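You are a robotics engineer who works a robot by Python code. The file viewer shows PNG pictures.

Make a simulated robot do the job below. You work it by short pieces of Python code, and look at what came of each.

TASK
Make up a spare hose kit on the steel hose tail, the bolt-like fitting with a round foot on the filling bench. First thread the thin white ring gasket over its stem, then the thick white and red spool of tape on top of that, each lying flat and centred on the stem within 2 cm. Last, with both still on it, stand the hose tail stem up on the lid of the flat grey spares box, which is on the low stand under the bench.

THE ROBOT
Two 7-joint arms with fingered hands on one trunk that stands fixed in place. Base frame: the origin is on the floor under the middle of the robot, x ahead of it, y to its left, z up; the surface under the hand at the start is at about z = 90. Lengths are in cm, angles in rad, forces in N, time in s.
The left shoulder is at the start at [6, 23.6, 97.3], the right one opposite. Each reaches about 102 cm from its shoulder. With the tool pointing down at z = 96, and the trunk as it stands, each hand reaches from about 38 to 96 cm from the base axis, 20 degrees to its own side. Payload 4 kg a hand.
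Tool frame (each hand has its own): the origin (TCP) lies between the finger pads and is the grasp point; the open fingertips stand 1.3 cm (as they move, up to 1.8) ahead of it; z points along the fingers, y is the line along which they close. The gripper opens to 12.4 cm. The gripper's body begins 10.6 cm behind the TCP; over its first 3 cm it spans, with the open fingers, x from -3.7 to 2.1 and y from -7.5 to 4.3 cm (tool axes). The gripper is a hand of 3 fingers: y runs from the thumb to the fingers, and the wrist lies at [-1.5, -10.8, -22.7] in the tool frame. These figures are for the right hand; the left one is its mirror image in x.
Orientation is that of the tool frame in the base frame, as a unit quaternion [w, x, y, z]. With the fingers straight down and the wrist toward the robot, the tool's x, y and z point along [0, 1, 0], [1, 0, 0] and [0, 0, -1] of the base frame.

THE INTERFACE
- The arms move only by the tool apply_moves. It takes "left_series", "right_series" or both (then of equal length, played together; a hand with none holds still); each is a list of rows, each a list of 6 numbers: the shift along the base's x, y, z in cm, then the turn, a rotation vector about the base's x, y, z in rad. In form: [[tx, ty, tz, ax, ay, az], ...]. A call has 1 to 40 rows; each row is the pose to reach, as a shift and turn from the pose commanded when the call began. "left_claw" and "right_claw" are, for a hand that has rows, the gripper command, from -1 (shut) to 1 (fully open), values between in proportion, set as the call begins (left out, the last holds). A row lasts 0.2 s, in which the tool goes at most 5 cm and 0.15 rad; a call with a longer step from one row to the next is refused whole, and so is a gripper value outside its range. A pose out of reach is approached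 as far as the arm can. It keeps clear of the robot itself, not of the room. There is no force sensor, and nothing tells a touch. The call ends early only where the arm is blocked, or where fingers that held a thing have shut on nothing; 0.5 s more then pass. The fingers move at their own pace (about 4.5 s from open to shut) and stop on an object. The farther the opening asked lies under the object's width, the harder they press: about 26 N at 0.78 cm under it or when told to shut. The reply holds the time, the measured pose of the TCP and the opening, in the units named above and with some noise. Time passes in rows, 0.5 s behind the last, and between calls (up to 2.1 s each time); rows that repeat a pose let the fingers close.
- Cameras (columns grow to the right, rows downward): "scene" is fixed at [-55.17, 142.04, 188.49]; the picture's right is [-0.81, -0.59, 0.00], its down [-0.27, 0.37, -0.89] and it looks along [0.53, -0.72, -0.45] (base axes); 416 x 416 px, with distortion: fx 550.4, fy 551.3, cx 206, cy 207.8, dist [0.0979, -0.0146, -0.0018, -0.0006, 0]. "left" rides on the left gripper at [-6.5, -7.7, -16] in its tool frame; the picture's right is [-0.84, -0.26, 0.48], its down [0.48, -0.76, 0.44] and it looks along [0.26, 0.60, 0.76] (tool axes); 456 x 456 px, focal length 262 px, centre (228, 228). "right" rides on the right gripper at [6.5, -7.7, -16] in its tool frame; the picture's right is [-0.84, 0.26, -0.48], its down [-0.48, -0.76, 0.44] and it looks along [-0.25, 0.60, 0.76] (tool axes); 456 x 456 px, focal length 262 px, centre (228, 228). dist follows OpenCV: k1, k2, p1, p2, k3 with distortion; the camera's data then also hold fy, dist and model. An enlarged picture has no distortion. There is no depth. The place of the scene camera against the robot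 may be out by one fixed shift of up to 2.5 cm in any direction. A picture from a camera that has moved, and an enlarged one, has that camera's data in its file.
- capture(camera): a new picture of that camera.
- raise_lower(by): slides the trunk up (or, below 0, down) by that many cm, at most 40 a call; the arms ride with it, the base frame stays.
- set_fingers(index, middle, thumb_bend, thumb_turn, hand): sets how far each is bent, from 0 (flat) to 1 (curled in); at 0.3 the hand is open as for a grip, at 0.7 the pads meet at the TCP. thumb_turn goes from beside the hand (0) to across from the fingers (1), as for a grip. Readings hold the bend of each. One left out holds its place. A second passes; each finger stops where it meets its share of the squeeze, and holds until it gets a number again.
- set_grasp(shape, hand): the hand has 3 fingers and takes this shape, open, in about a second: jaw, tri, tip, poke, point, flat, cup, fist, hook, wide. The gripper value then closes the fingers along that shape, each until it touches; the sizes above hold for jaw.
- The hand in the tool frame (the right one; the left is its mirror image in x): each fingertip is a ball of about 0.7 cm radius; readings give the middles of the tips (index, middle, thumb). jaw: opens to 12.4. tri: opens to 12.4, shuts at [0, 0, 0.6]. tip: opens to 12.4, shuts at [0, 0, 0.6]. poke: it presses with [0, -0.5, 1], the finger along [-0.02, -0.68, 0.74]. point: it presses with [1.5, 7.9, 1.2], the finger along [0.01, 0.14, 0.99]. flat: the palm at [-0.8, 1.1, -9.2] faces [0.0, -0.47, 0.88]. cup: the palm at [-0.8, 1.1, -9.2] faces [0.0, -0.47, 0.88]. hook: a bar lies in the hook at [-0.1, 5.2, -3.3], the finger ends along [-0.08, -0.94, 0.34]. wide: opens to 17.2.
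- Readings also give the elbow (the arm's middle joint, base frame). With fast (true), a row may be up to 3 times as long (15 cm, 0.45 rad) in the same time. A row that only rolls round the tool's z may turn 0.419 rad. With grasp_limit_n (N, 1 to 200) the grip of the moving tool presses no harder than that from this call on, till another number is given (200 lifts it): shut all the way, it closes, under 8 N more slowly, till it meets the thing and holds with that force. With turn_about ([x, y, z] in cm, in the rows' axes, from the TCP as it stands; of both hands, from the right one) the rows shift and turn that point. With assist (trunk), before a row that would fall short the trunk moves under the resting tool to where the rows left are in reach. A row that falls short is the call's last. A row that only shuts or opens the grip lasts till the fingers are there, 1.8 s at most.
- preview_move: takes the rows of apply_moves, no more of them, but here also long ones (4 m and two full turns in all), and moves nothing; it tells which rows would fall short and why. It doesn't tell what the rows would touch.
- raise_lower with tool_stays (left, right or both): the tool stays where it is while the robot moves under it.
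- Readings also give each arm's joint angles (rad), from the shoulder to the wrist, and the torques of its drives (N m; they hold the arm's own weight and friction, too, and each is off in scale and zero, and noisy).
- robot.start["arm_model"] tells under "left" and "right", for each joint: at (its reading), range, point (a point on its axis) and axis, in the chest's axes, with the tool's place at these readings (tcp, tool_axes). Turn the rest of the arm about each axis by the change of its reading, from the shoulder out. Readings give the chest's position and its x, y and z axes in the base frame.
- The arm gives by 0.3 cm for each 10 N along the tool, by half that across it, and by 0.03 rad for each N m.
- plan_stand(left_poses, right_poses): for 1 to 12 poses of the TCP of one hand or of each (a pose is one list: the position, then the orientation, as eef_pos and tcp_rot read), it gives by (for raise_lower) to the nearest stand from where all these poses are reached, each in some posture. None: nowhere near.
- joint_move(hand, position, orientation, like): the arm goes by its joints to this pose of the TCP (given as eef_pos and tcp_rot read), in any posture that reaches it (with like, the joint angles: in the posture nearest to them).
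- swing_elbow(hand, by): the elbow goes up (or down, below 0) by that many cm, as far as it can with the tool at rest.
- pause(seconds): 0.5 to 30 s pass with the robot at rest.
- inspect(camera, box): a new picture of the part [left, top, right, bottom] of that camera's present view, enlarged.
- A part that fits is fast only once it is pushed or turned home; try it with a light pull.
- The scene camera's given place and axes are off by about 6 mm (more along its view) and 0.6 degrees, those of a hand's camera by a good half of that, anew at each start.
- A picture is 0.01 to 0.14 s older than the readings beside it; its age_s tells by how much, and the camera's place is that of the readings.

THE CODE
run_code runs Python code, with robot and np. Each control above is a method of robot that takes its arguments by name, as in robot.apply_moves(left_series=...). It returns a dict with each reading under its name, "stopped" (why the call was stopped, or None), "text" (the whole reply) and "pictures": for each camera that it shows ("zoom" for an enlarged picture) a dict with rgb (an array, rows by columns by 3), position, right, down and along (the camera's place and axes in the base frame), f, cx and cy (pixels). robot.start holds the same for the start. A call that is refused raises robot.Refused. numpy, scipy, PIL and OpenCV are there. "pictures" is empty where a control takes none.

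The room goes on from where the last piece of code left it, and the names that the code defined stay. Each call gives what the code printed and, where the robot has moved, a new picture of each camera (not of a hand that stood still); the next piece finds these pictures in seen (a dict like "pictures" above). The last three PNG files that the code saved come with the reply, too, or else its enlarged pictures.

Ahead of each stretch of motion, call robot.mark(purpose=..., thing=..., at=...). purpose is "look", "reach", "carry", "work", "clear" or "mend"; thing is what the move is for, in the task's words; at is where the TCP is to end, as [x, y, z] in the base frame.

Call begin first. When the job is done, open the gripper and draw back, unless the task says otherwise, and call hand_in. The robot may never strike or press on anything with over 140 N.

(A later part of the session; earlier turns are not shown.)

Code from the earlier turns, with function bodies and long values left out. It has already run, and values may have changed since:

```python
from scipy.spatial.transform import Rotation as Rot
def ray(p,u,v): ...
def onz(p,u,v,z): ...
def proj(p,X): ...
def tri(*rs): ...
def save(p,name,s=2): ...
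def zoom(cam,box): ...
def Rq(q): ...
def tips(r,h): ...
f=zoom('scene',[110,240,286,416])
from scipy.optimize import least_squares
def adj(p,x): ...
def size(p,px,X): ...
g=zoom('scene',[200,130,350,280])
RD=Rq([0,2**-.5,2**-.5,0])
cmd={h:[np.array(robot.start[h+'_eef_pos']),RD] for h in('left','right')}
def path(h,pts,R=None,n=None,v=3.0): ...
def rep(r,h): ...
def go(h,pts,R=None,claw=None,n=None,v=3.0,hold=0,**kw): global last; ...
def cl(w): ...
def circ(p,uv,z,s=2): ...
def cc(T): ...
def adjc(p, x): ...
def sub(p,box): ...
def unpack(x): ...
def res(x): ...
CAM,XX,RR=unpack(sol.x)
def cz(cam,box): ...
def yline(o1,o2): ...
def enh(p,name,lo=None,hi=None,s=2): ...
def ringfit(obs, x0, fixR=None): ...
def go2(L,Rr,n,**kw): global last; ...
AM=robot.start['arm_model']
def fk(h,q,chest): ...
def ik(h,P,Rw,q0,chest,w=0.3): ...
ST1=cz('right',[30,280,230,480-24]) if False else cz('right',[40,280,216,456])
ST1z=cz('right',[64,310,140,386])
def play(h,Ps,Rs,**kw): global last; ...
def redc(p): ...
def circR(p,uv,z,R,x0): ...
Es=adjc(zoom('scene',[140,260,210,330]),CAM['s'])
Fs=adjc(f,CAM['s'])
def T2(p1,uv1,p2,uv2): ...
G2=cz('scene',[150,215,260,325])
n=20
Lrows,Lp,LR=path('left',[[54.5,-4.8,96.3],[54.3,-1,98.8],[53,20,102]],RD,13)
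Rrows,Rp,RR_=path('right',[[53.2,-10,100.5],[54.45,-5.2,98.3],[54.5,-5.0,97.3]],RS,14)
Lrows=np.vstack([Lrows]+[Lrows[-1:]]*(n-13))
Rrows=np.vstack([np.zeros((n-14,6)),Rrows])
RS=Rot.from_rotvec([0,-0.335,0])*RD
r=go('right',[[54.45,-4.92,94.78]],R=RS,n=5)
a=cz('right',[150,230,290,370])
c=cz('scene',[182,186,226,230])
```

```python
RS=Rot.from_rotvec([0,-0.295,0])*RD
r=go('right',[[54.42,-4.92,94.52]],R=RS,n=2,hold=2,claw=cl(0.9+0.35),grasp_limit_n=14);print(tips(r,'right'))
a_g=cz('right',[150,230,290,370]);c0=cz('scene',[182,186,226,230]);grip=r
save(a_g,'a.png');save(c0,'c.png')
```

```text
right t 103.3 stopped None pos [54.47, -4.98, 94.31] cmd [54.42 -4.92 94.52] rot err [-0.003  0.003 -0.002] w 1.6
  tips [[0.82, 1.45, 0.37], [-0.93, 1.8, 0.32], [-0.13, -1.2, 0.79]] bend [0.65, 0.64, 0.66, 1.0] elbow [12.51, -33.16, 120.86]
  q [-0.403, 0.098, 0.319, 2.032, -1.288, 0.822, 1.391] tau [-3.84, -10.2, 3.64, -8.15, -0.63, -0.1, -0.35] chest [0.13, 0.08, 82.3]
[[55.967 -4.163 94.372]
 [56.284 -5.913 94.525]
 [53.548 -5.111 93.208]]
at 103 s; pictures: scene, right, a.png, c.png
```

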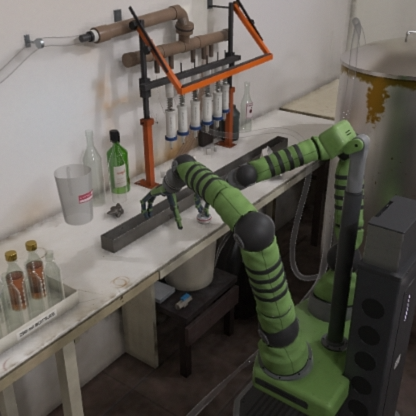

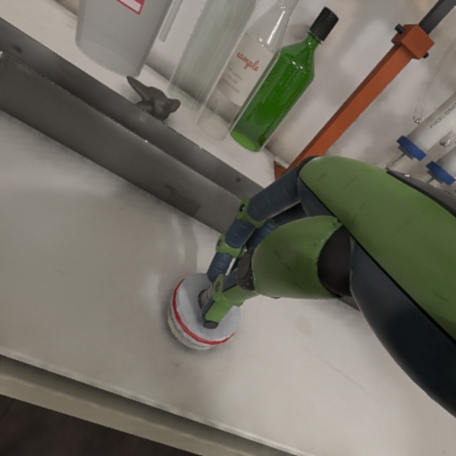

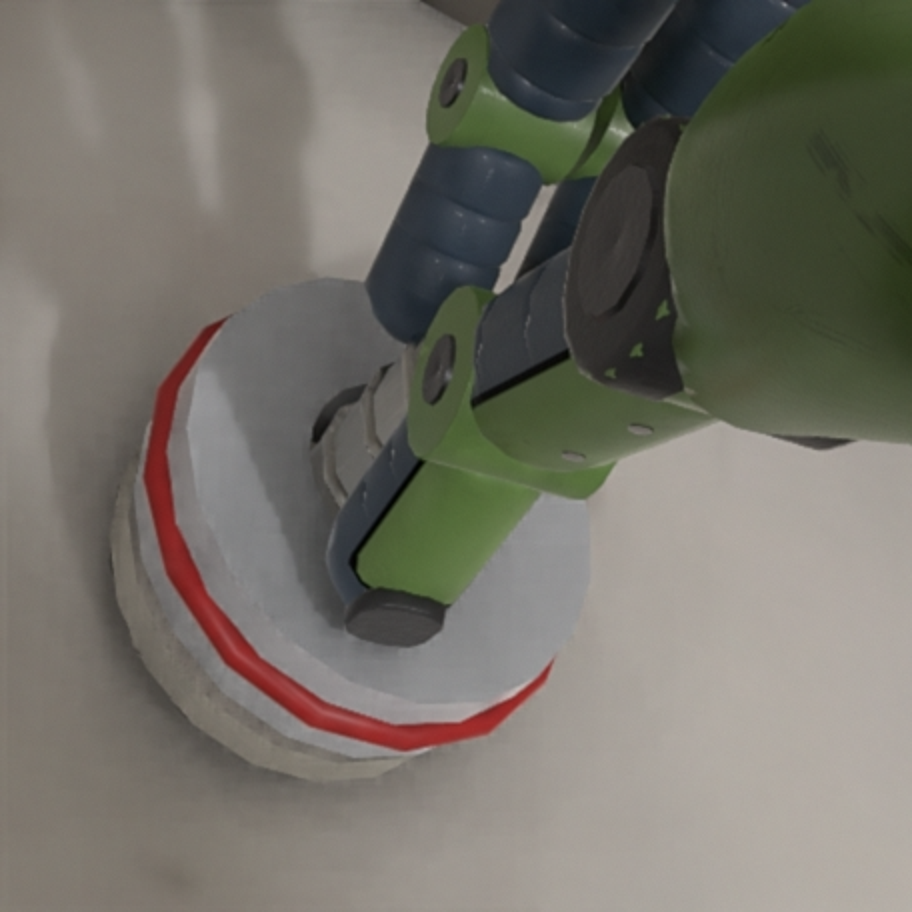

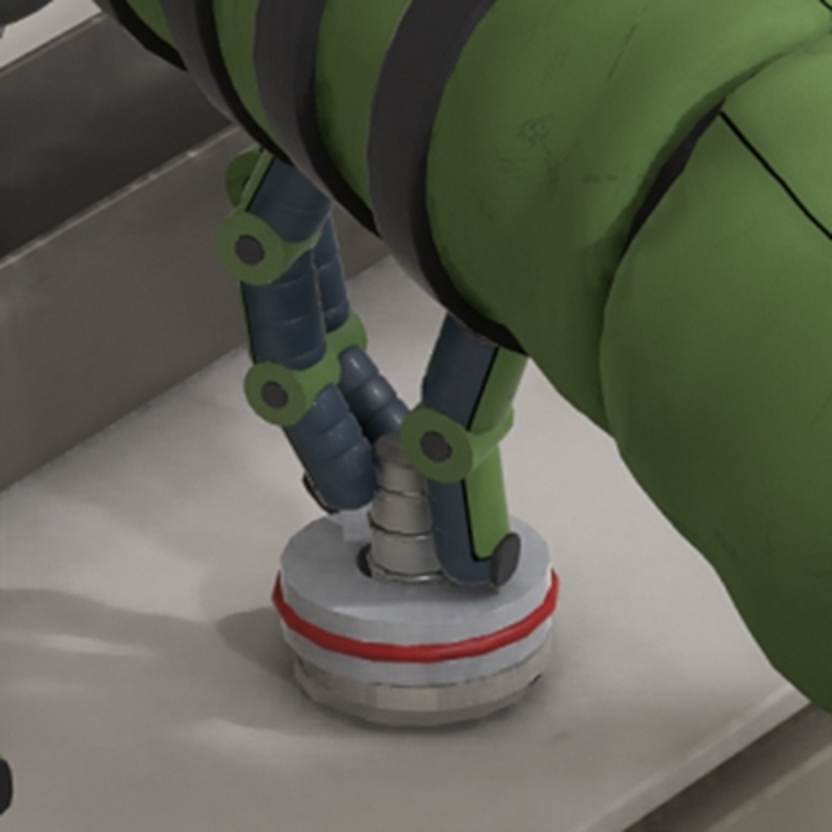

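```python
Sg=adjc(g,CAM['s'])
def onx(p,u,v,x):
    o,dd=ray(p,u,v);return o+dd*(x-o[0])/dd[0]
print('hose at edge',onx(Sg,603/2,225/2,47),onx(Sg,516/2,650/2,47),'bag floor',onz(Fs,640/2,378/2,0),onz(Fs,700/2,355/2,0))
print('box top',onx(Es,241/2,473/2,84.5),onx(Es,412/2,334/2,85.1))
def boxd(P,lo,hi): return np.linalg.norm(np.maximum(np.maximum(np.array(lo)-P,P-np.array(hi)),0),axis=-1)
def body(h,q,chest):
    tcp,R,p=fk(h,q,chest);u=p[2]-p[1];u/=np.linalg.norm(u);w=p[4]-p[5];w/=np.linalg.norm(w)
    S=[(p[1]+u*t,6.2) for t in np.linspace(0,36,10)]+[(p[3],6.5)]+[(p[5]+w*t,4.5+1.3*t/33) for t in np.linspace(0,33,10)]+[(p[6],4.5)]
    sg=1 if h=='right' else -1
    S+=[(tcp+R.apply(v),rr) for v,rr in (([6.5*sg,-7.7,-16],2.5),([-1.2*sg,-4.5,-14],4.2),([0,0,-11],3),([0,4,-8],2.5),([0,5,-4],2.2))]
    return np.array([s[0] for s in S]),np.array([s[1] for s in S])
def clear(q,chest,h='right'):
    P,Rr=body(h,q,chest)
    rb=12+np.clip(P[:,2]-35.6,0,32)*0.075
    db=np.hypot(np.maximum(np.linalg.norm(P[:,:2]-[87,-34.9],axis=1)-rb,0),np.maximum(P[:,2]-68,0))
    return dict(bench=(boxd(P,[47.7,-200,85.5],[120,200,90])-Rr).min().round(1),panel=(boxd(P,[85.2,-7.9,0],[120,-5.8,90])-Rr).min().round(1),bucket=(db-Rr).min().round(1),stand=(boxd(P,[65,-52,0],[120,-9,35.6])-Rr).min().round(1))
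def sim(Ps,Rs,q,chs,show=2):
    for i,(P,R,ch) in enumerate(zip(Ps,Rs,chs)):
        q,e=ik('right',np.array(P),R,q,np.array([0.12,0.05,ch]))
        if i%show==0 or i==len(Ps)-1: print(np.round(P,1),ch,q.round(2),round(e,2),fk('right',q,np.array([0.12,0.05,ch]))[2][3].round(0),{k:float(v) for k,v in clear(q,np.array([0.12,0.05,ch])).items()})
    return q
q=np.array(r['right_joint angles'])
def seg(a,b,n):return list(np.linspace(a,b,n+1)[1:])
q1=sim(seg([54.5,-5,96.5],[40,-5,96.5],4),[RS]*4,q,[82.3]*4,1)
q2=sim(seg([40,-5,96.5],[40,-5,78],3),[RS]*3,q1,[76.1,69.9,63.7],1)
q3=sim(seg([40,-5,78],[48,-8,48],8),[RS]*8,q2,[63.7]*8,1)
q4=sim(seg([48,-8,48],[90,-15.5,45],10),[RS]*10,q3,[63.7]*10,1)
```

```text
hose at edge [ 47.    -75.761  88.3  ] [ 47.    -65.622  51.862] bag floor [ 70.257 -62.54    0.   ] [ 66.899 -70.182   0.   ]
box top [ 84.5   -10.705  37.59 ] [ 85.1   -21.847  37.453]
[50.9 -5.  96.5] 82.3 [-0.43  0.02  0.34  2.06 -1.21  0.86  1.35] 0.0 [  9. -34. 121.] {'bench': 9.6, 'panel': 30.7, 'bucket': 42.8, 'stand': 64.9}
[47.2 -5.  96.5] 82.3 [-0.45 -0.04  0.37  2.13 -1.18  0.89  1.38] 0.0 [  7. -35. 121.] {'bench': 9.6, 'panel': 34.1, 'bucket': 44.7, 'stand': 65.6}
[43.6 -5.  96.5] 82.3 [-0.48 -0.11  0.4   2.19 -1.14  0.93  1.39] 0.0 [  5. -36. 120.] {'bench': 9.6, 'panel': 37.5, 'bucket': 46.7, 'stand': 66.4}
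[40.  -5.  96.5] 82.3 [-0.52 -0.17  0.44  2.24 -1.09  0.97  1.41] 0.0 [  2. -37. 120.] {'bench': 10.3, 'panel': 41.0, 'bucket': 48.9, 'stand': 67.5}
[40.  -5.  90.3] 76.1 [-0.52 -0.17  0.44  2.24 -1.09  0.97  1.41] 0.0 [  2. -37. 113.] {'bench': 4.7, 'panel': 39.8, 'bucket': 45.0, 'stand': 61.6}
[40.  -5.  84.2] 69.9 [-0.52 -0.17  0.44  2.24 -1.09  0.97  1.41] 0.0 [  2. -37. 107.] {'bench': 1.9, 'panel': 39.4, 'bucket': 41.7, 'stand': 55.9}
[40. -5. 78.] 63.7 [-0.52 -0.17  0.44  2.24 -1.09  0.97  1.41] 0.0 [  2. -37. 101.] {'bench': 2.4, 'panel': 39.4, 'bucket': 39.0, 'stand': 50.2}
[41.  -5.4 74.2] 63.7 [-0.49 -0.14  0.42  2.32 -1.19  0.9   1.51] 0.0 [  3. -37. 101.] {'bench': 3.2, 'panel': 38.4, 'bucket': 36.8, 'stand': 46.4}
[42.  -5.8 70.5] 63.7 [-0.47 -0.1   0.4   2.39 -1.31  0.85  1.64] 0.0 [  5. -36. 102.] {'bench': 5.0, 'panel': 37.4, 'bucket': 34.8, 'stand': 42.5}
[43.  -6.1 66.8] 63.7 [-0.44 -0.04  0.38  2.45 -1.46  0.81  1.79] 0.0 [  7. -35. 102.] {'bench': 7.9, 'panel': 36.4, 'bucket': 33.2, 'stand': 38.7}
[44.  -6.5 63. ] 63.7 [-0.42  0.03  0.36  2.5  -1.63  0.8   1.96] 0.0 [ 10. -34. 102.] {'bench': 10.8, 'panel': 35.4, 'bucket': 32.0, 'stand': 34.9}
[45.  -6.9 59.2] 63.7 [-0.39  0.12  0.33  2.54 -1.81  0.81  2.13] 0.0 [ 13. -33. 102.] {'bench': 13.8, 'panel': 34.4, 'bucket': 31.2, 'stand': 31.1}
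[46.  -7.2 55.5] 63.7 [-0.36  0.22  0.3   2.57 -1.98  0.85  2.28] 0.12 [ 17. -31. 101.] {'bench': 15.6, 'panel': 33.3, 'bucket': 30.4, 'stand': 27.3}
[47.  -7.6 51.8] 63.7 [-0.33  0.34  0.27  2.57 -2.13  0.9   2.4 ] 0.49 [ 21. -30. 100.] {'bench': 14.6, 'panel': 32.0, 'bucket': 29.5, 'stand': 23.5}
[48. -8. 48.] 63.7 [-0.29  0.46  0.23  2.57 -2.28  0.96  2.51] 0.45 [ 26. -29.  98.] {'bench': 12.2, 'panel': 31.0, 'bucket': 28.7, 'stand': 19.8}
[52.2 -8.8 47.7] 63.7 [-0.24  0.48  0.2   2.49 -2.35  0.91  2.48] 0.0 [ 27. -29.  97.] {'bench': 9.9, 'panel': 27.2, 'bucket': 25.2, 'stand': 17.5}
[56.4 -9.5 47.4] 63.7 [-0.2   0.52  0.17  2.38 -2.38  0.84  2.44] 0.0 [ 28. -30.  96.] {'bench': 7.4, 'panel': 23.0, 'bucket': 21.6, 'stand': 15.6}
[ 60.6 -10.2  47.1] 63.7 [-0.17  0.56  0.14  2.27 -2.4   0.77  2.39] 0.0 [ 30. -30.  95.] {'bench': 4.9, 'panel': 18.9, 'bucket': 18.1, 'stand': 14.6}
[ 64.8 -11.   46.8] 63.7 [-0.15  0.6   0.12  2.15 -2.41  0.7   2.34] 0.0 [ 31. -30.  94.] {'bench': 2.5, 'panel': 14.9, 'bucket': 14.8, 'stand': 14.3}
[ 69.  -11.8  46.5] 63.7 [-0.14  0.65  0.09  2.03 -2.4   0.63  2.29] 0.0 [ 33. -30.  93.] {'bench': 0.4, 'panel': 11.0, 'bucket': 11.8, 'stand': 14.0}
[ 73.2 -12.5  46.2] 63.7 [-0.13  0.71  0.07  1.9  -2.37  0.55  2.24] 0.0 [ 35. -29.  91.] {'bench': -1.2, 'panel': 7.4, 'bucket': 9.2, 'stand': 13.7}
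[ 77.4 -13.2  45.9] 63.7 [-0.13  0.77  0.03  1.75 -2.32  0.47  2.17] 0.0 [ 36. -28.  89.] {'bench': -2.6, 'panel': 4.6, 'bucket': 7.1, 'stand': 13.4}
[ 81.6 -14.   45.6] 63.7 [-0.15  0.85 -0.03  1.6  -2.24  0.38  2.08] 0.0 [ 38. -27.  87.] {'bench': -3.6, 'panel': 3.9, 'bucket': 5.3, 'stand': 13.1}
[ 85.8 -14.8  45.3] 63.7 [-0.18  0.93 -0.12  1.42 -2.09  0.27  1.96] 0.01 [ 40. -25.  85.] {'bench': -3.4, 'panel': 4.3, 'bucket': 3.4, 'stand': 12.8}
[ 90.  -15.5  45. ] 63.7 [-0.16  1.02 -0.12  1.22 -1.73  0.22  1.59] 0.02 [ 41. -25.  82.] {'bench': -2.8, 'panel': 4.6, 'bucket': 1.2, 'stand': 12.5}
at 103 s; pictures: none, as the robot has not moved
```

```python
def swing(q,P,R,ch,dz,steps=10):
    chest=np.array([0.12,0.05,ch]);lo,hi=np.array(AM['right']['range']).T
    z0=fk('right',q,chest)[2][3][2]
    for z in np.linspace(z0,z0+dz,steps+1)[1:]:
        q0=np.clip(q,lo+1e-3,hi-1e-3)
        def f(q):
            p,Rr,pts=fk('right',q,chest);return np.r_[p-P,30*(Rr*R.inv()).as_rotvec(),pts[3][2]-z,0.3*(q-q0)]
        q=least_squares(f,q0,bounds=(lo,hi)).x
    return q
RY=Rot.from_rotvec([0,0,-0.15])*RS
q1=sim(seg([54.5,-5,96.5],[38.5,-5,96.5],4),[RS]*4,q,[82.3]*4,4)
q2=sim(seg([38.5,-5,96.5],[38.5,-5,78],3),[RS]*3,q1,[76.1,69.9,63.7],1)
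q3=sim(seg([38.5,-5,78],[45,-7,66],3)+seg([45,-7,66],[58,-10,53],4),[RS]*7,q2,[63.7]*7,1)
q3b=swing(q3,np.array([58,-10,53]),RS,63.7,-20)
q4=sim([[58,-10,53]]+seg([58,-10,53],[78,-13.5,47.5],4)+seg([78,-13.5,47.5],[90.5,-15.3,44.5],3)+[[90.5,-15.3,41.8]],[RS]+[RY]*8,q3b,[63.7]*9,1)
```

```text
[50.5 -5.  96.5] 82.3 [-0.43  0.02  0.35  2.07 -1.21  0.87  1.36] 0.0 [  9. -34. 121.] {'bench': 9.6, 'panel': 31.0, 'bucket': 43.0, 'stand': 65.0}
[38.5 -5.  96.5] 82.3 [-0.53 -0.19  0.45  2.26 -1.07  0.99  1.42] 0.0 [  1. -38. 119.] {'bench': 10.8, 'panel': 42.5, 'bucket': 49.8, 'stand': 67.9}
[38.5 -5.  90.3] 76.1 [-0.53 -0.19  0.45  2.26 -1.07  0.99  1.41] 0.0 [  1. -38. 113.] {'bench': 5.7, 'panel': 41.3, 'bucket': 46.0, 'stand': 62.2}
[38.5 -5.  84.2] 69.9 [-0.53 -0.19  0.45  2.26 -1.07  0.99  1.41] 0.0 [  1. -38. 107.] {'bench': 3.4, 'panel': 40.9, 'bucket': 42.8, 'stand': 56.4}
[38.5 -5.  78. ] 63.7 [-0.53 -0.19  0.45  2.26 -1.07  0.99  1.41] 0.0 [  1. -38. 101.] {'bench': 3.8, 'panel': 40.9, 'bucket': 40.2, 'stand': 50.8}
[40.7 -5.7 74. ] 63.7 [-0.49 -0.15  0.42  2.33 -1.19  0.9   1.52] 0.0 [  3. -37. 101.] {'bench': 3.6, 'panel': 38.7, 'bucket': 36.8, 'stand': 46.3}
[42.8 -6.3 70. ] 63.7 [-0.45 -0.09  0.38  2.39 -1.34  0.82  1.65] 0.0 [  5. -36. 102.] {'bench': 5.0, 'panel': 36.5, 'bucket': 33.7, 'stand': 41.7}
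[45. -7. 66.] 63.7 [-0.41 -0.02  0.35  2.44 -1.53  0.77  1.81] 0.0 [  8. -35. 102.] {'bench': 7.7, 'panel': 34.4, 'bucket': 31.0, 'stand': 37.1}
[48.2 -7.8 62.8] 63.7 [-0.36  0.08  0.3   2.44 -1.72  0.74  1.94] 0.0 [ 12. -34. 102.] {'bench': 9.0, 'panel': 31.1, 'bucket': 27.8, 'stand': 32.8}
[51.5 -8.5 59.5] 63.7 [-0.31  0.18  0.26  2.41 -1.9   0.72  2.06] 0.0 [ 16. -33. 101.] {'bench': 9.2, 'panel': 27.9, 'bucket': 25.0, 'stand': 28.6}
[54.8 -9.2 56.2] 63.7 [-0.25  0.29  0.23  2.38 -2.07  0.72  2.16] 0.0 [ 20. -32. 100.] {'bench': 8.9, 'panel': 24.7, 'bucket': 22.3, 'stand': 24.6}
[ 58. -10.  53.] 63.7 [-0.19  0.4   0.21  2.32 -2.21  0.73  2.24] 0.0 [ 24. -31.  98.] {'bench': 6.9, 'panel': 21.5, 'bucket': 19.7, 'stand': 20.7}
[ 58 -10  53] 63.7 [ 0.67  0.96  1.33  2.32 -2.22  1.38  1.7 ] 0.0 [ 34. -48.  78.] {'bench': 5.8, 'panel': 21.5, 'bucket': 19.7, 'stand': 20.7}
[ 63.  -10.9  51.6] 63.7 [ 0.59  1.02  1.24  2.17 -2.25  1.45  1.73] 0.0 [ 37. -45.  77.] {'bench': 5.0, 'panel': 16.7, 'bucket': 15.3, 'stand': 19.1}
[ 68.  -11.8  50.2] 63.7 [ 0.58  1.07  1.19  2.03 -2.3   1.36  1.66] 0.0 [ 38. -45.  75.] {'bench': 5.8, 'panel': 12.1, 'bucket': 11.7, 'stand': 17.7}
[ 73.  -12.6  48.9] 63.7 [ 0.56  1.12  1.15  1.88 -2.32  1.28  1.58] 0.0 [ 39. -44.  73.] {'bench': 6.9, 'panel': 7.9, 'bucket': 8.5, 'stand': 16.4}
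[ 78.  -13.5  47.5] 63.7 [ 0.52  1.17  1.12  1.72 -2.34  1.19  1.5 ] 0.0 [ 40. -43.  72.] {'bench': 8.3, 'panel': 4.9, 'bucket': 6.1, 'stand': 15.0}
[ 82.2 -14.1  46.5] 63.7 [ 0.48  1.22  1.1   1.56 -2.33  1.11  1.42] 0.0 [ 41. -41.  70.] {'bench': 9.6, 'panel': 4.1, 'bucket': 4.9, 'stand': 14.0}
[ 86.3 -14.7  45.5] 63.7 [ 0.43  1.27  1.08  1.38 -2.32  1.04  1.34] 0.0 [ 42. -39.  69.] {'bench': 11.0, 'panel': 3.6, 'bucket': 4.1, 'stand': 13.0}
[ 90.5 -15.3  44.5] 63.7 [ 0.37  1.34  1.07  1.18 -2.29  0.96  1.23] 0.0 [ 44. -36.  67.] {'bench': 12.5, 'panel': 3.1, 'bucket': 2.5, 'stand': 12.0}
[ 90.5 -15.3  41.8] 63.7 [ 0.38  1.37  1.05  1.18 -2.33  0.94  1.26] 0.0 [ 44. -36.  66.] {'bench': 13.9, 'panel': 3.1, 'bucket': 2.7, 'stand': 9.3}
at 103 s; pictures: none, as the robot has not moved
```

```python
robot.mark(purpose='carry',thing='steel hose tail',at=[90.5,-15.3,42])
r=go('right',[[54.35,-4.92,96.5]],n=4,claw=-1,grasp_limit_n=14);print(tips(r,'right'))
a=cz('right',[150,230,290,370]);c=cz('scene',[182,186,226,230])
save(a,'a.png');save(c,'c.png')
```

```text
right t 104.6 stopped None pos [54.36, -4.8, 96.54] cmd [54.35 -4.92 96.5 ] rot err [0.    0.003 0.   ] w 1.42
  tips [[0.78, 1.32, 0.57], [-0.87, 1.66, 0.48], [0.0, -1.24, 0.82]] bend [0.66, 0.64, 0.66, 1.0] elbow [12.2, -33.26, 120.58]
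  q [-0.407, 0.086, 0.328, 1.988, -1.236, 0.846, 1.325] tau [-3.38, -10.59, 3.75, -8.59, -0.5, -0.07, -0.44] chest [0.13, 0.08, 82.3]
[[55.788 -4.02  96.374]
 [56.088 -5.67  96.559]
 [53.409 -4.8   95.398]]
at 105 s; pictures: scene, right, a.png, c.png
```

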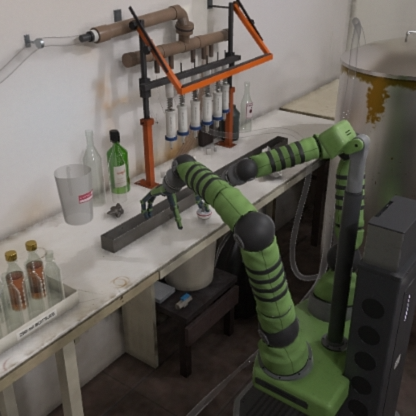

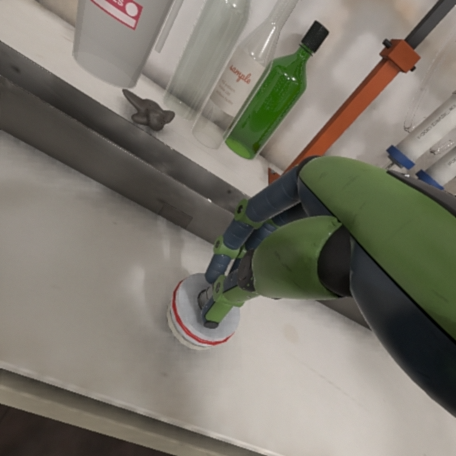

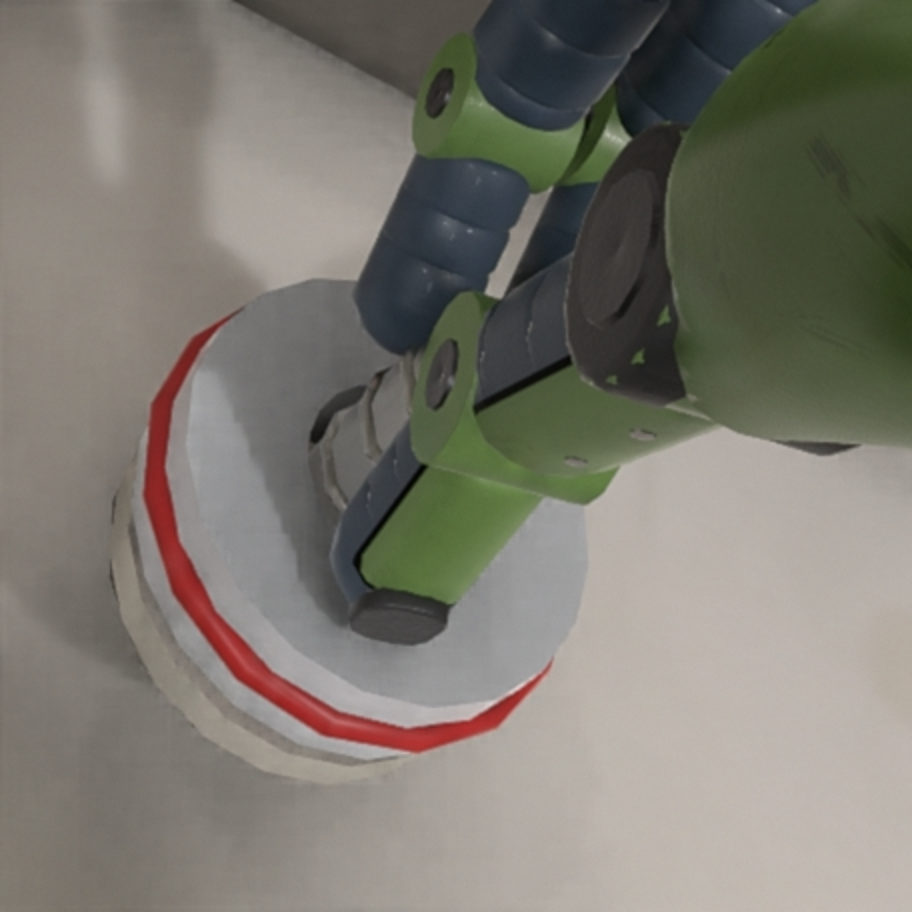

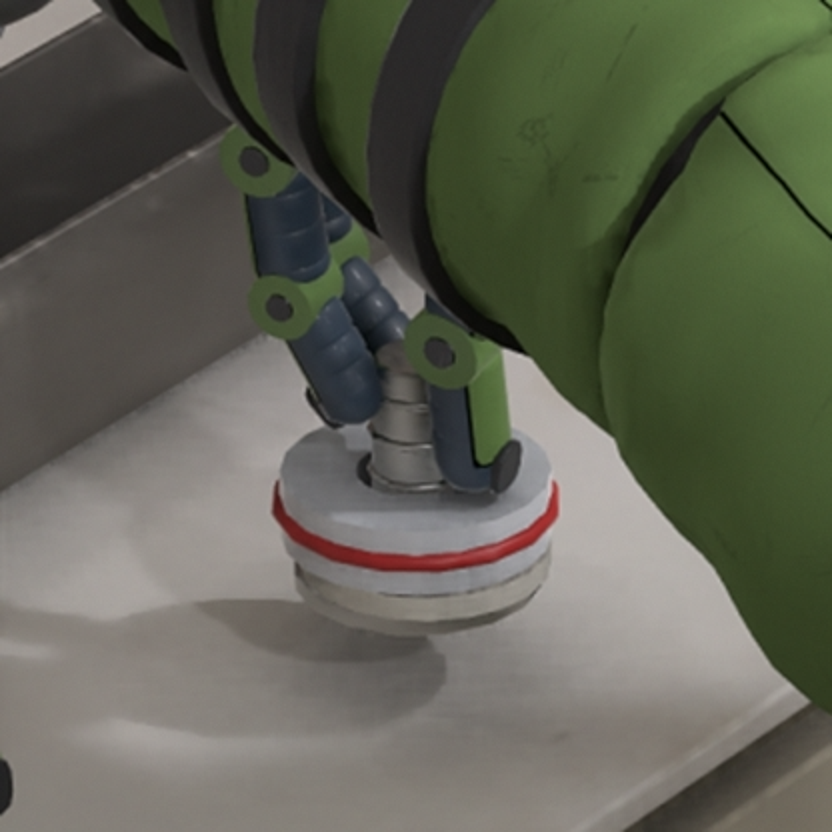

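```python
a_l=a
r=go('right',[[38.5,-5,96.3]],n=10)
a=cz('right',[150,230,290,370]);print(redc(a_l),redc(a))
trav=r['trunk travel left (down, up)'][0];print(trav)
r=robot.raise_lower(by=trav+0.2,tool_stays='left');rep(r,'left');rep(r,'right')
for h in cmd: cmd[h]=[np.array(r[h+'_eef_pos']),cmd[h][1]]
a=cz('right',[150,230,290,370]);print(redc(a));save(a,'a.png')
V1=cz('right',[0,0,456,456]);enh(V1,'b.png',0,160)
```

```text
right t 109.0 stopped None pos [38.67, -4.98, 96.37] cmd [38.5 -5.  96.3] rot err [ 0. -0.  0.] w 1.41
  tips [[0.89, 1.42, 0.53], [-0.87, 1.66, 0.48], [0.02, -1.18, 0.77]] bend [0.66, 0.64, 0.66, 1.0] elbow [2.07, -38.07, 119.11]
  q [-0.585, -0.183, 0.415, 2.257, -1.082, 1.005, 1.428] tau [-1.31, -2.57, 2.16, -8.6, -0.6, 0.11, -0.41] chest [0.07, 0.07, 82.27]
[ 134.424  305.553 3699.   ] [ 134.886  305.659 3935.   ]
-18.6
left t 112.2 stopped None pos [53.12, 20.02, 101.96] cmd [ 53.  20. 102.] rot err [-0.001 -0.001  0.   ] w 11.76
  tips [[-0.83, 6.9, 0.4], [0.89, 6.94, 0.57], [0.04, -6.85, 0.24]] bend [0.3, 0.3, 0.17, 0.98] elbow [14.22, 32.07, 102.01]
  q [-0.522, 0.148, 0.051, 1.033, -0.595, 1.518, 0.344] tau [-4.2, -9.47, 2.74, -7.94, -0.51, -0.6, 0.02] chest [0.15, -0.03, 63.82]
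right t 112.2 stopped None pos [38.62, -4.98, 77.96] cmd [38.5 -5.  96.3] rot err [0.    0.003 0.   ] w 1.39
  tips [[0.83, 1.4, 0.51], [-0.87, 1.66, 0.48], [0.02, -1.18, 0.77]] bend [0.66, 0.64, 0.66, 1.0] elbow [1.83, -37.99, 100.76]
  q [-0.579, -0.185, 0.419, 2.257, -1.08, 1.004, 1.424] tau [-1.08, -3.2, 1.98, -8.5, -0.75, -0.07, -0.36] chest [0.15, -0.03, 63.82]
[ 137.188  305.323 3999.   ]
at 112 s; pictures: scene, right, a.png, b.png
```

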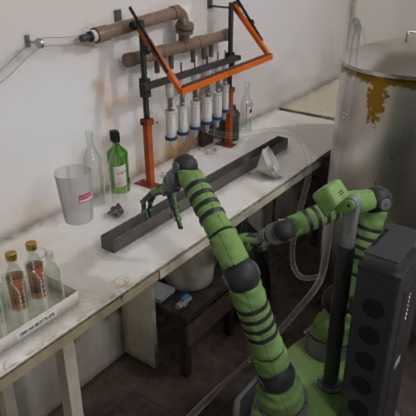

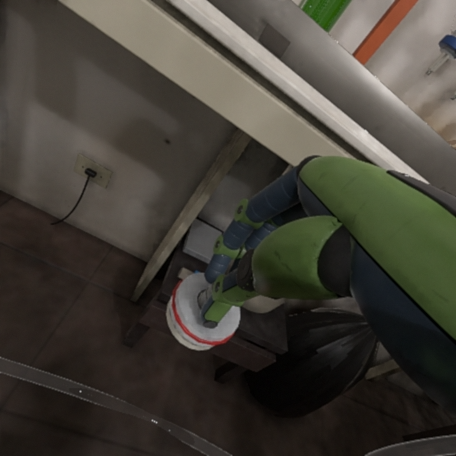

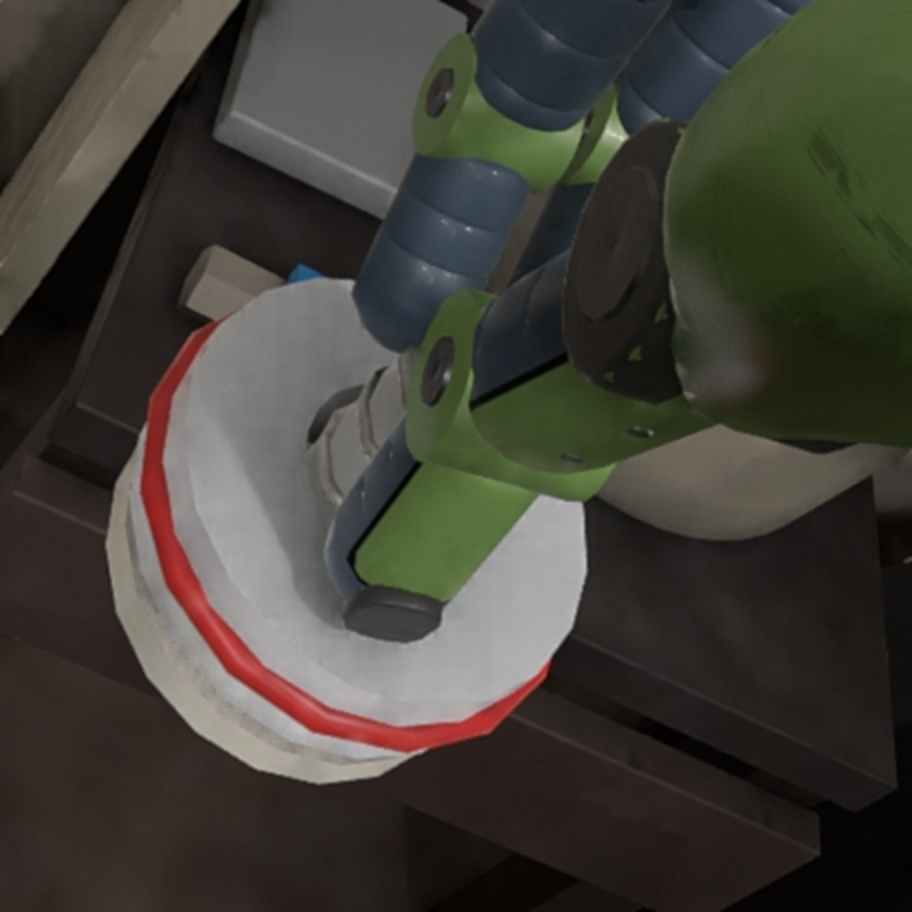

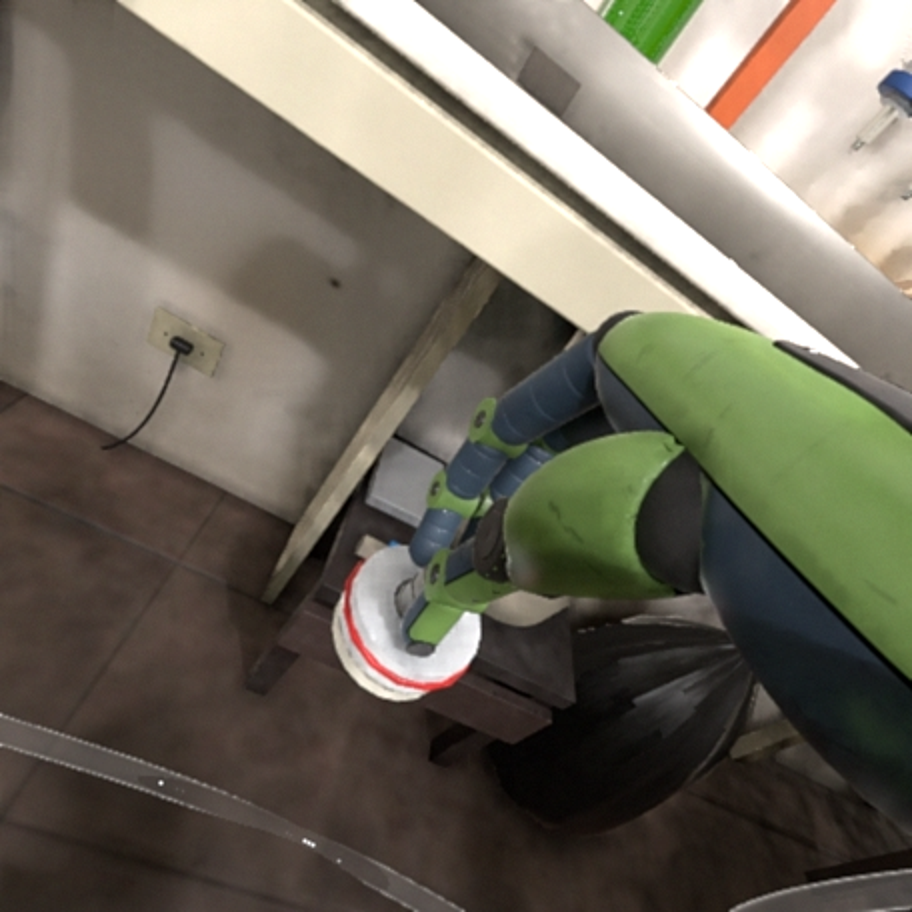

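```python
BX1=cz('right',[170,200,246,276]);enh(BX1,'a.png',0,140)
print(onz(V1,392/2,439/2,37.55),onz(a,222/2,118/2,37.55),onz(a,467/2,16/2,37.55))
rows,_,_=path('right',[[43.5,-6.5,67.5],[55,-9,56]],RY);print(robot.preview_move(right_series=rows.tolist())['text'])
r=go('right',[[43.5,-6.5,67.5],[55,-9,56]],R=RY)
print(clear(np.array(r['right_joint angles']),np.array(r['chest position'])))
a=cz('right',[150,230,290,370]);print(redc(a))
V2=cz('right',[0,0,456,456]);enh(V2,'b.png',0,160)
```

```text
[ 99.194 -10.931  37.55 ] [ 83.871 -10.33   37.55 ] [ 99.979 -21.276  37.55 ]
every row is in reach
right fingertips at the last pose, as now bent (base frame): [[56.6, -8.4, 55.9], [56.5, -10.1, 55.9], [54.1, -8.8, 54.8]]
right t 118.1 stopped None pos [54.86, -9.03, 55.79] cmd [55. -9. 56.] rot err [0.001 0.003 0.003] w 1.38
  tips [[0.83, 1.4, 0.51], [-0.87, 1.66, 0.48], [0.02, -1.18, 0.77]] bend [0.66, 0.64, 0.66, 1.0] elbow [22.04, -30.22, 100.01]
  q [-0.323, 0.344, 0.216, 2.346, -1.934, 0.859, 2.197] tau [-4.68, -13.83, 3.87, -5.94, -0.54, 0.99, -0.33] chest [0.19, -0.03, 63.84]
{'bench': np.float64(8.7), 'panel': np.float64(24.6), 'bucket': np.float64(22.1), 'stand': np.float64(24.2)}
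[ 136.885  305.342 3985.   ]
at 118 s; pictures: scene, right, a.png, b.png
```

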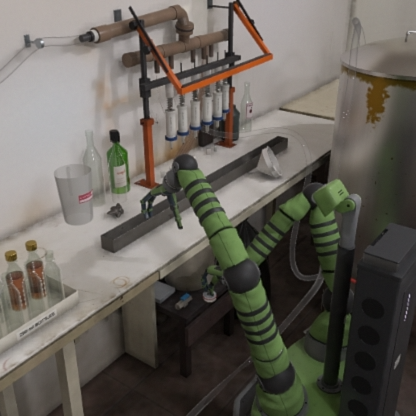

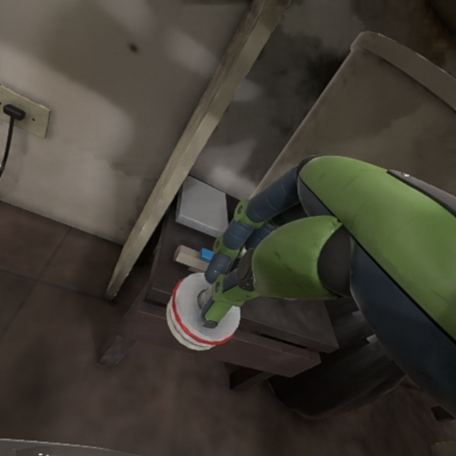

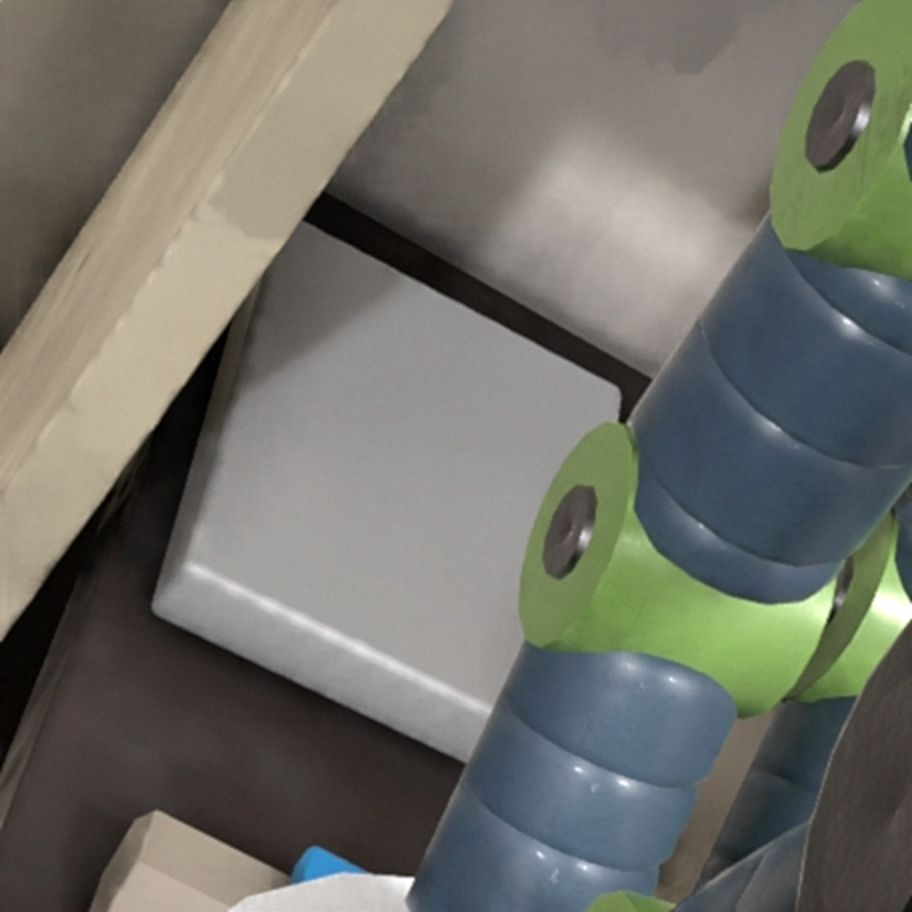

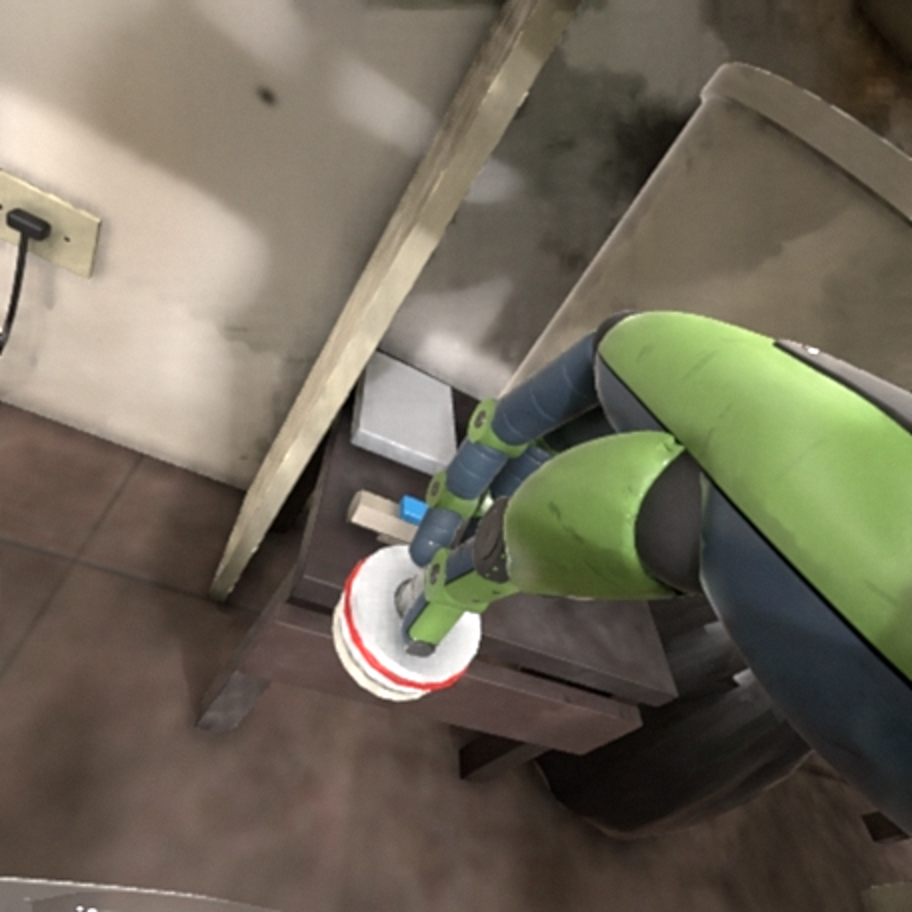

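```python
def tang(p,u,v,C=(87,-34.9)):
    o,dd=ray(p,u/2,v/2);t=(np.array(C)-o[:2])@dd[:2]/(dd[:2]@dd[:2]);P=o+t*dd;return P,np.linalg.norm(P[:2]-C)
for uv in[(500,392),(600,245),(700,102),(703,90),(724,64)]:print(tang(V2,*uv))
for uv in[(232,598),(330,428),(455,215),(578,5)]:print('panel',onx(V2,uv[0]/2,uv[1]/2,85.3))
q=np.array(r['right_joint angles']);P=np.array(r['right_eef_pos'])
for dz in(-5,-10,-15,-20,-24):
    qq=swing(q,P,RY,63.84,dz);print(dz,qq.round(2),fk('right',qq,np.array([.12,.05,63.84]))[2][3],clear(qq,np.array([.12,.05,63.84]))['bench'])
q4=sim(seg(P,[78,-13.5,47.5],4)+seg([78,-13.5,47.5],[91,-15.5,44.5],3)+[[91,-15.5,41.9]],[RY]*8,qq,[63.84]*8,1)
```

```text
(array([ 92.37 , -23.595,  44.367]), np.float64(12.516081813288817))
(array([ 92.651, -22.087,  62.201]), np.float64(14.004136114796317))
(array([ 92.775, -21.206,  74.516]), np.float64(14.861485513626434))
(array([ 92.821, -20.806,  75.168]), np.float64(15.248477005508327))
(array([ 92.816, -20.856,  77.1  ]), np.float64(15.200654253337337))
panel [85.3   -8.864  1.585]
panel [85.3   -8.364 35.724]
panel [85.3   -8.161 59.222]
panel [85.3   -8.028 73.104]
-5 [ 0.25  0.49  0.87  2.35 -1.97  1.12  2.08] [ 26.953 -37.148  94.986] 7.9
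-10 [ 0.44  0.65  1.13  2.35 -2.01  1.31  1.99] [ 30.503 -41.112  89.985] 6.8
-15 [ 0.53  0.81  1.28  2.35 -2.06  1.47  1.91] [ 33.301 -43.518  84.985] 4.9
-20 [ 0.57  0.95  1.38  2.35 -2.11  1.6   1.83] [ 35.585 -44.862  79.985] 4.1
-24 [ 0.59  1.07  1.45  2.35 -2.16  1.71  1.77] [ 37.114 -45.319  75.986] 5.4
[ 60.6 -10.1  53.7] 63.84 [ 0.62  1.1   1.37  2.22 -2.25  1.59  1.68] 0.0 [ 37. -46.  74.] {'bench': 6.6, 'panel': 19.0, 'bucket': 17.3, 'stand': 21.2}
[ 66.4 -11.3  51.6] 63.84 [ 0.62  1.15  1.31  2.07 -2.32  1.48  1.6 ] 0.0 [ 38. -46.  72.] {'bench': 8.0, 'panel': 13.5, 'bucket': 12.9, 'stand': 19.1}
[ 72.2 -12.4  49.6] 63.84 [ 0.6   1.2   1.26  1.91 -2.36  1.37  1.51] 0.0 [ 39. -45.  70.] {'bench': 9.6, 'panel': 8.5, 'bucket': 9.0, 'stand': 17.1}
[ 78.  -13.5  47.5] 63.84 [ 0.56  1.26  1.22  1.72 -2.39  1.26  1.43] 0.0 [ 40. -43.  68.] {'bench': 11.3, 'panel': 4.9, 'bucket': 6.1, 'stand': 15.0}
[ 82.3 -14.2  46.5] 63.84 [ 0.52  1.3   1.2   1.55 -2.39  1.17  1.35] 0.0 [ 41. -42.  67.] {'bench': 12.4, 'panel': 4.1, 'bucket': 4.8, 'stand': 14.0}
[ 86.7 -14.8  45.5] 63.84 [ 0.46  1.34  1.18  1.37 -2.38  1.08  1.27] 0.0 [ 43. -39.  66.] {'bench': 13.6, 'panel': 3.7, 'bucket': 4.0, 'stand': 13.0}
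[ 91.  -15.5  44.5] 63.84 [ 0.39  1.4   1.17  1.15 -2.35  0.99  1.16] 0.0 [ 44. -36.  65.] {'bench': 14.5, 'panel': 2.6, 'bucket': 2.2, 'stand': 12.0}
[ 91.  -15.5  41.9] 63.84 [ 0.4   1.43  1.15  1.15 -2.38  0.97  1.19] 0.0 [ 44. -36.  64.] {'bench': 15.8, 'panel': 2.6, 'bucket': 2.4, 'stand': 9.4}
at 118 s; pictures: none, as the robot has not moved
```

```python
def clear(q,chest,h='right'):
    P,Rr=body(h,q,chest)
    rb=12+np.clip(P[:,2]-35.6,0,42)*0.078
    db=np.hypot(np.maximum(np.linalg.norm(P[:,:2]-[87,-34.9],axis=1)-rb,0),np.maximum(P[:,2]-77.5,0))
    return dict(bench=float((boxd(P,[47.7,-200,85.5],[120,200,90])-Rr).min().round(1)),panel=float((boxd(P,[85.0,-8.4,0],[120,-5.8,90])-Rr).min().round(1)),bucket=float((db-Rr).min().round(1)),stand=float((boxd(P,[65,-52,0],[120,-9,35.6])-Rr).min().round(1)))
def cnow(r): return clear(np.array(r['right_joint angles']),np.array(r['chest position']))
r=robot.swing_elbow(hand='right',by=-24);rep(r,'right');print(cnow(r))
a=cz('right',[150,230,290,370]);print(redc(a))
```

```text
right t 123.0 stopped None pos [54.87, -9.07, 55.83] cmd [55. -9. 56.] rot err [0.002 0.002 0.003] w 1.33
  tips [[0.83, 1.4, 0.51], [-0.87, 1.66, 0.48], [0.02, -1.18, 0.77]] bend [0.65, 0.64, 0.66, 1.0] elbow [36.71, -45.61, 76.8]
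  q [0.59, 1.044, 1.445, 2.346, -2.14, 1.688, 1.778] tau [-7.04, -18.94, 10.23, -1.99, -0.96, 0.43, -0.38] chest [0.02, 0.15, 63.88]
{'bench': 5.0, 'panel': 24.5, 'bucket': 22.2, 'stand': 24.4}
[ 137.747  305.06  3958.   ]
at 123 s; pictures: scene, 261_zoom.png
```

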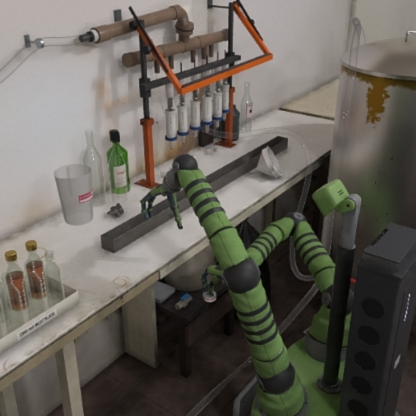

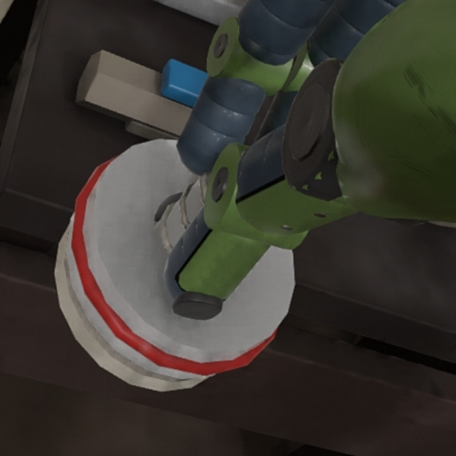

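```python
r=go('right',[[67,-11.6,50.5]],n=7);print(cnow(r))
if r['right_elbow'][2]<75.5:
    pts=[[78,-13.8,47.3],[86,-15,45.3],[91,-15.4,43.8]]
    rows,_,_=path('right',pts);print(robot.preview_move(right_series=rows.tolist())['text'])
    r=go('right',pts,n=13);print(cnow(r))
a=cz('right',[120,200,320,400]);c=cz('scene',[135,255,205,325])
enh(a,'a.png',0,170);enh(c,'c.png',0,150)
```

```text
right t 126.8 stopped None pos [66.81, -11.65, 50.34] cmd [ 67.  -11.6  50.5] rot err [-0.001  0.005  0.004] w 1.33
  tips [[0.83, 1.4, 0.51], [-1.01, 1.55, 0.49], [-0.06, -1.1, 0.73]] bend [0.65, 0.64, 0.66, 1.0] elbow [38.23, -46.03, 72.47]
  q [0.614, 1.138, 1.272, 2.07, -2.328, 1.447, 1.616] tau [-7.67, -21.0, 11.3, -1.1, -0.99, 0.15, -0.33] chest [0.1, 0.03, 63.9]
{'bench': 7.9, 'panel': 12.9, 'bucket': 12.6, 'stand': 18.1}
every row is in reach
right fingertips at the last pose, as now bent (base frame): [[92.6, -14.8, 43.7], [92.5, -16.6, 43.7], [90.2, -15.2, 42.6]]
right t 129.7 stopped None pos [90.97, -15.45, 43.63] cmd [ 91.  -15.4  43.8] rot err [ 0.001  0.003 -0.   ] w 1.32
  tips [[0.83, 1.4, 0.51], [-1.01, 1.55, 0.49], [-0.12, -1.04, 0.77]] bend [0.65, 0.64, 0.66, 1.0] elbow [43.87, -36.08, 65.21]
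  q [0.386, 1.384, 1.131, 1.166, -2.34, 0.974, 1.201] tau [-10.76, -28.93, 10.35, 0.04, -0.68, -0.34, -0.32] chest [0.16, 0.1, 63.86]
{'bench': 14.0, 'panel': 2.6, 'bucket': 2.4, 'stand': 11.5}
at 130 s; pictures: scene, right, a.png, c.png
```

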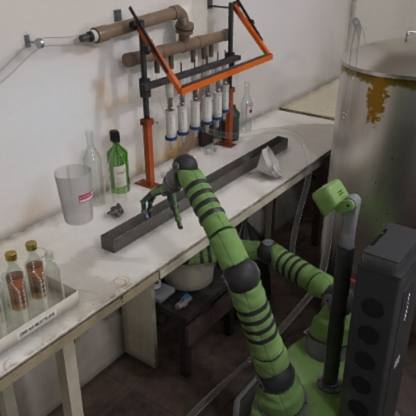

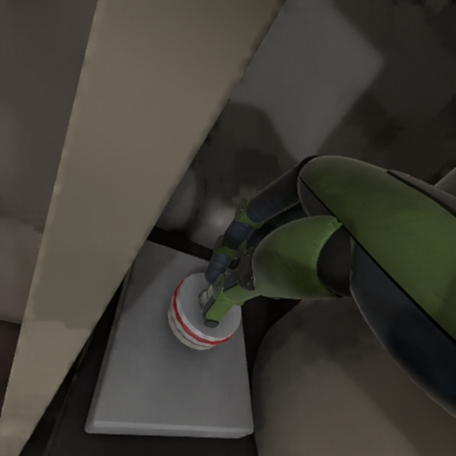

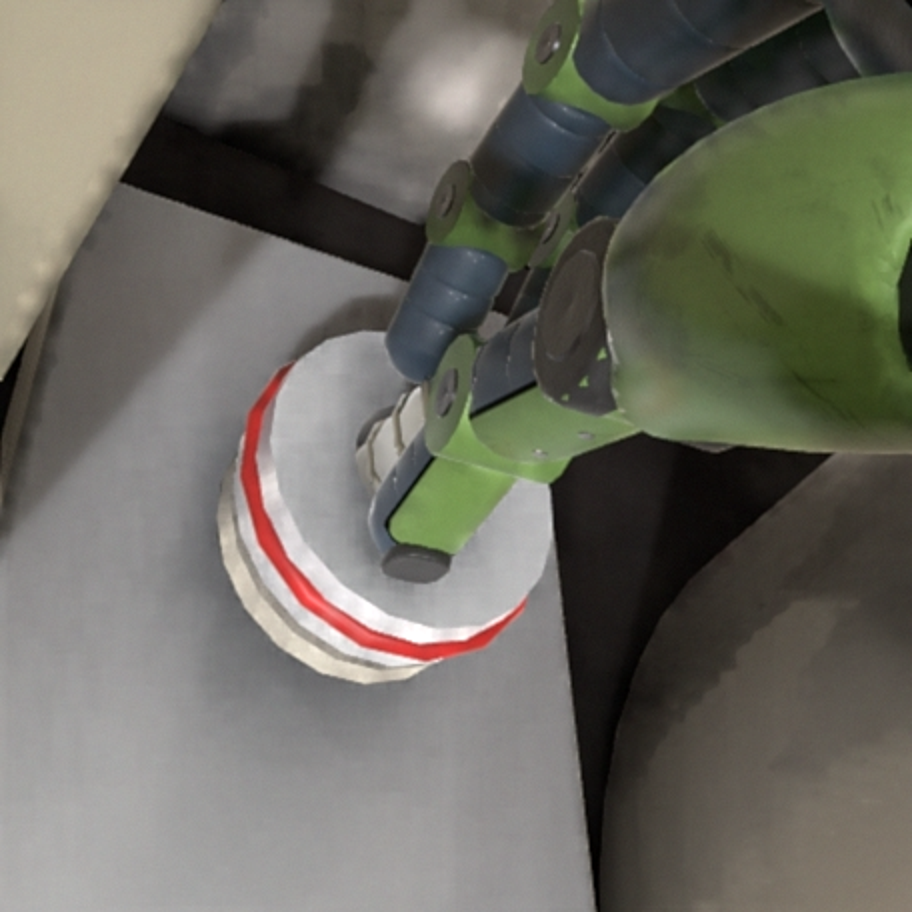

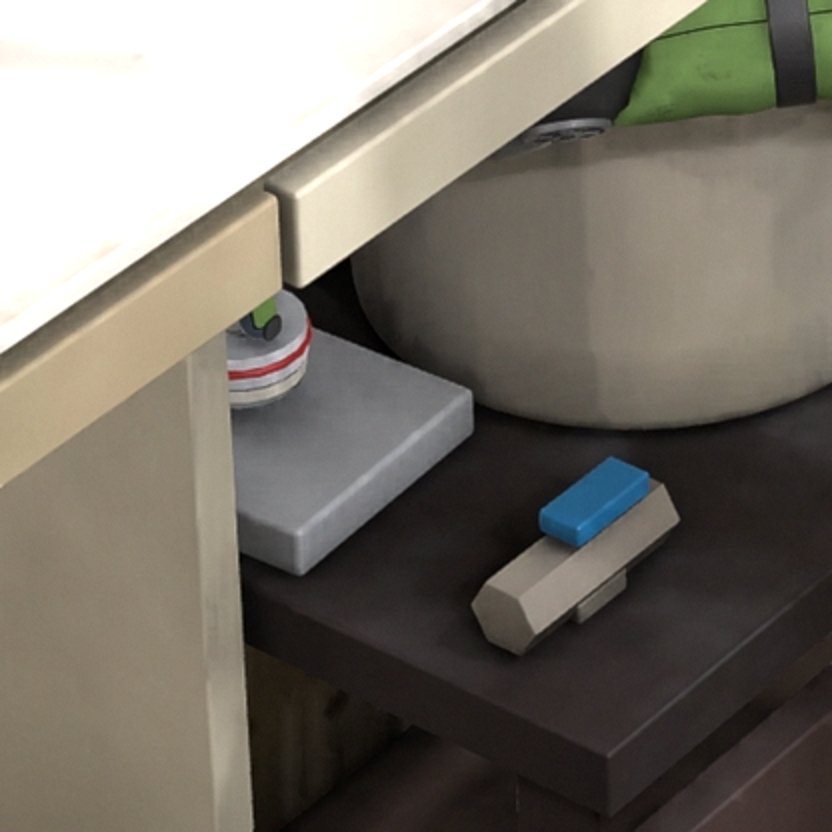

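```python
b=cz('right',[75,266,265,456]);enh(b,'b.png',0,150)
a=cz('right',[150,230,290,370]);enh(a,'a.png',0,190)
```

```text
at 132 s; pictures: b.png, a.png
```

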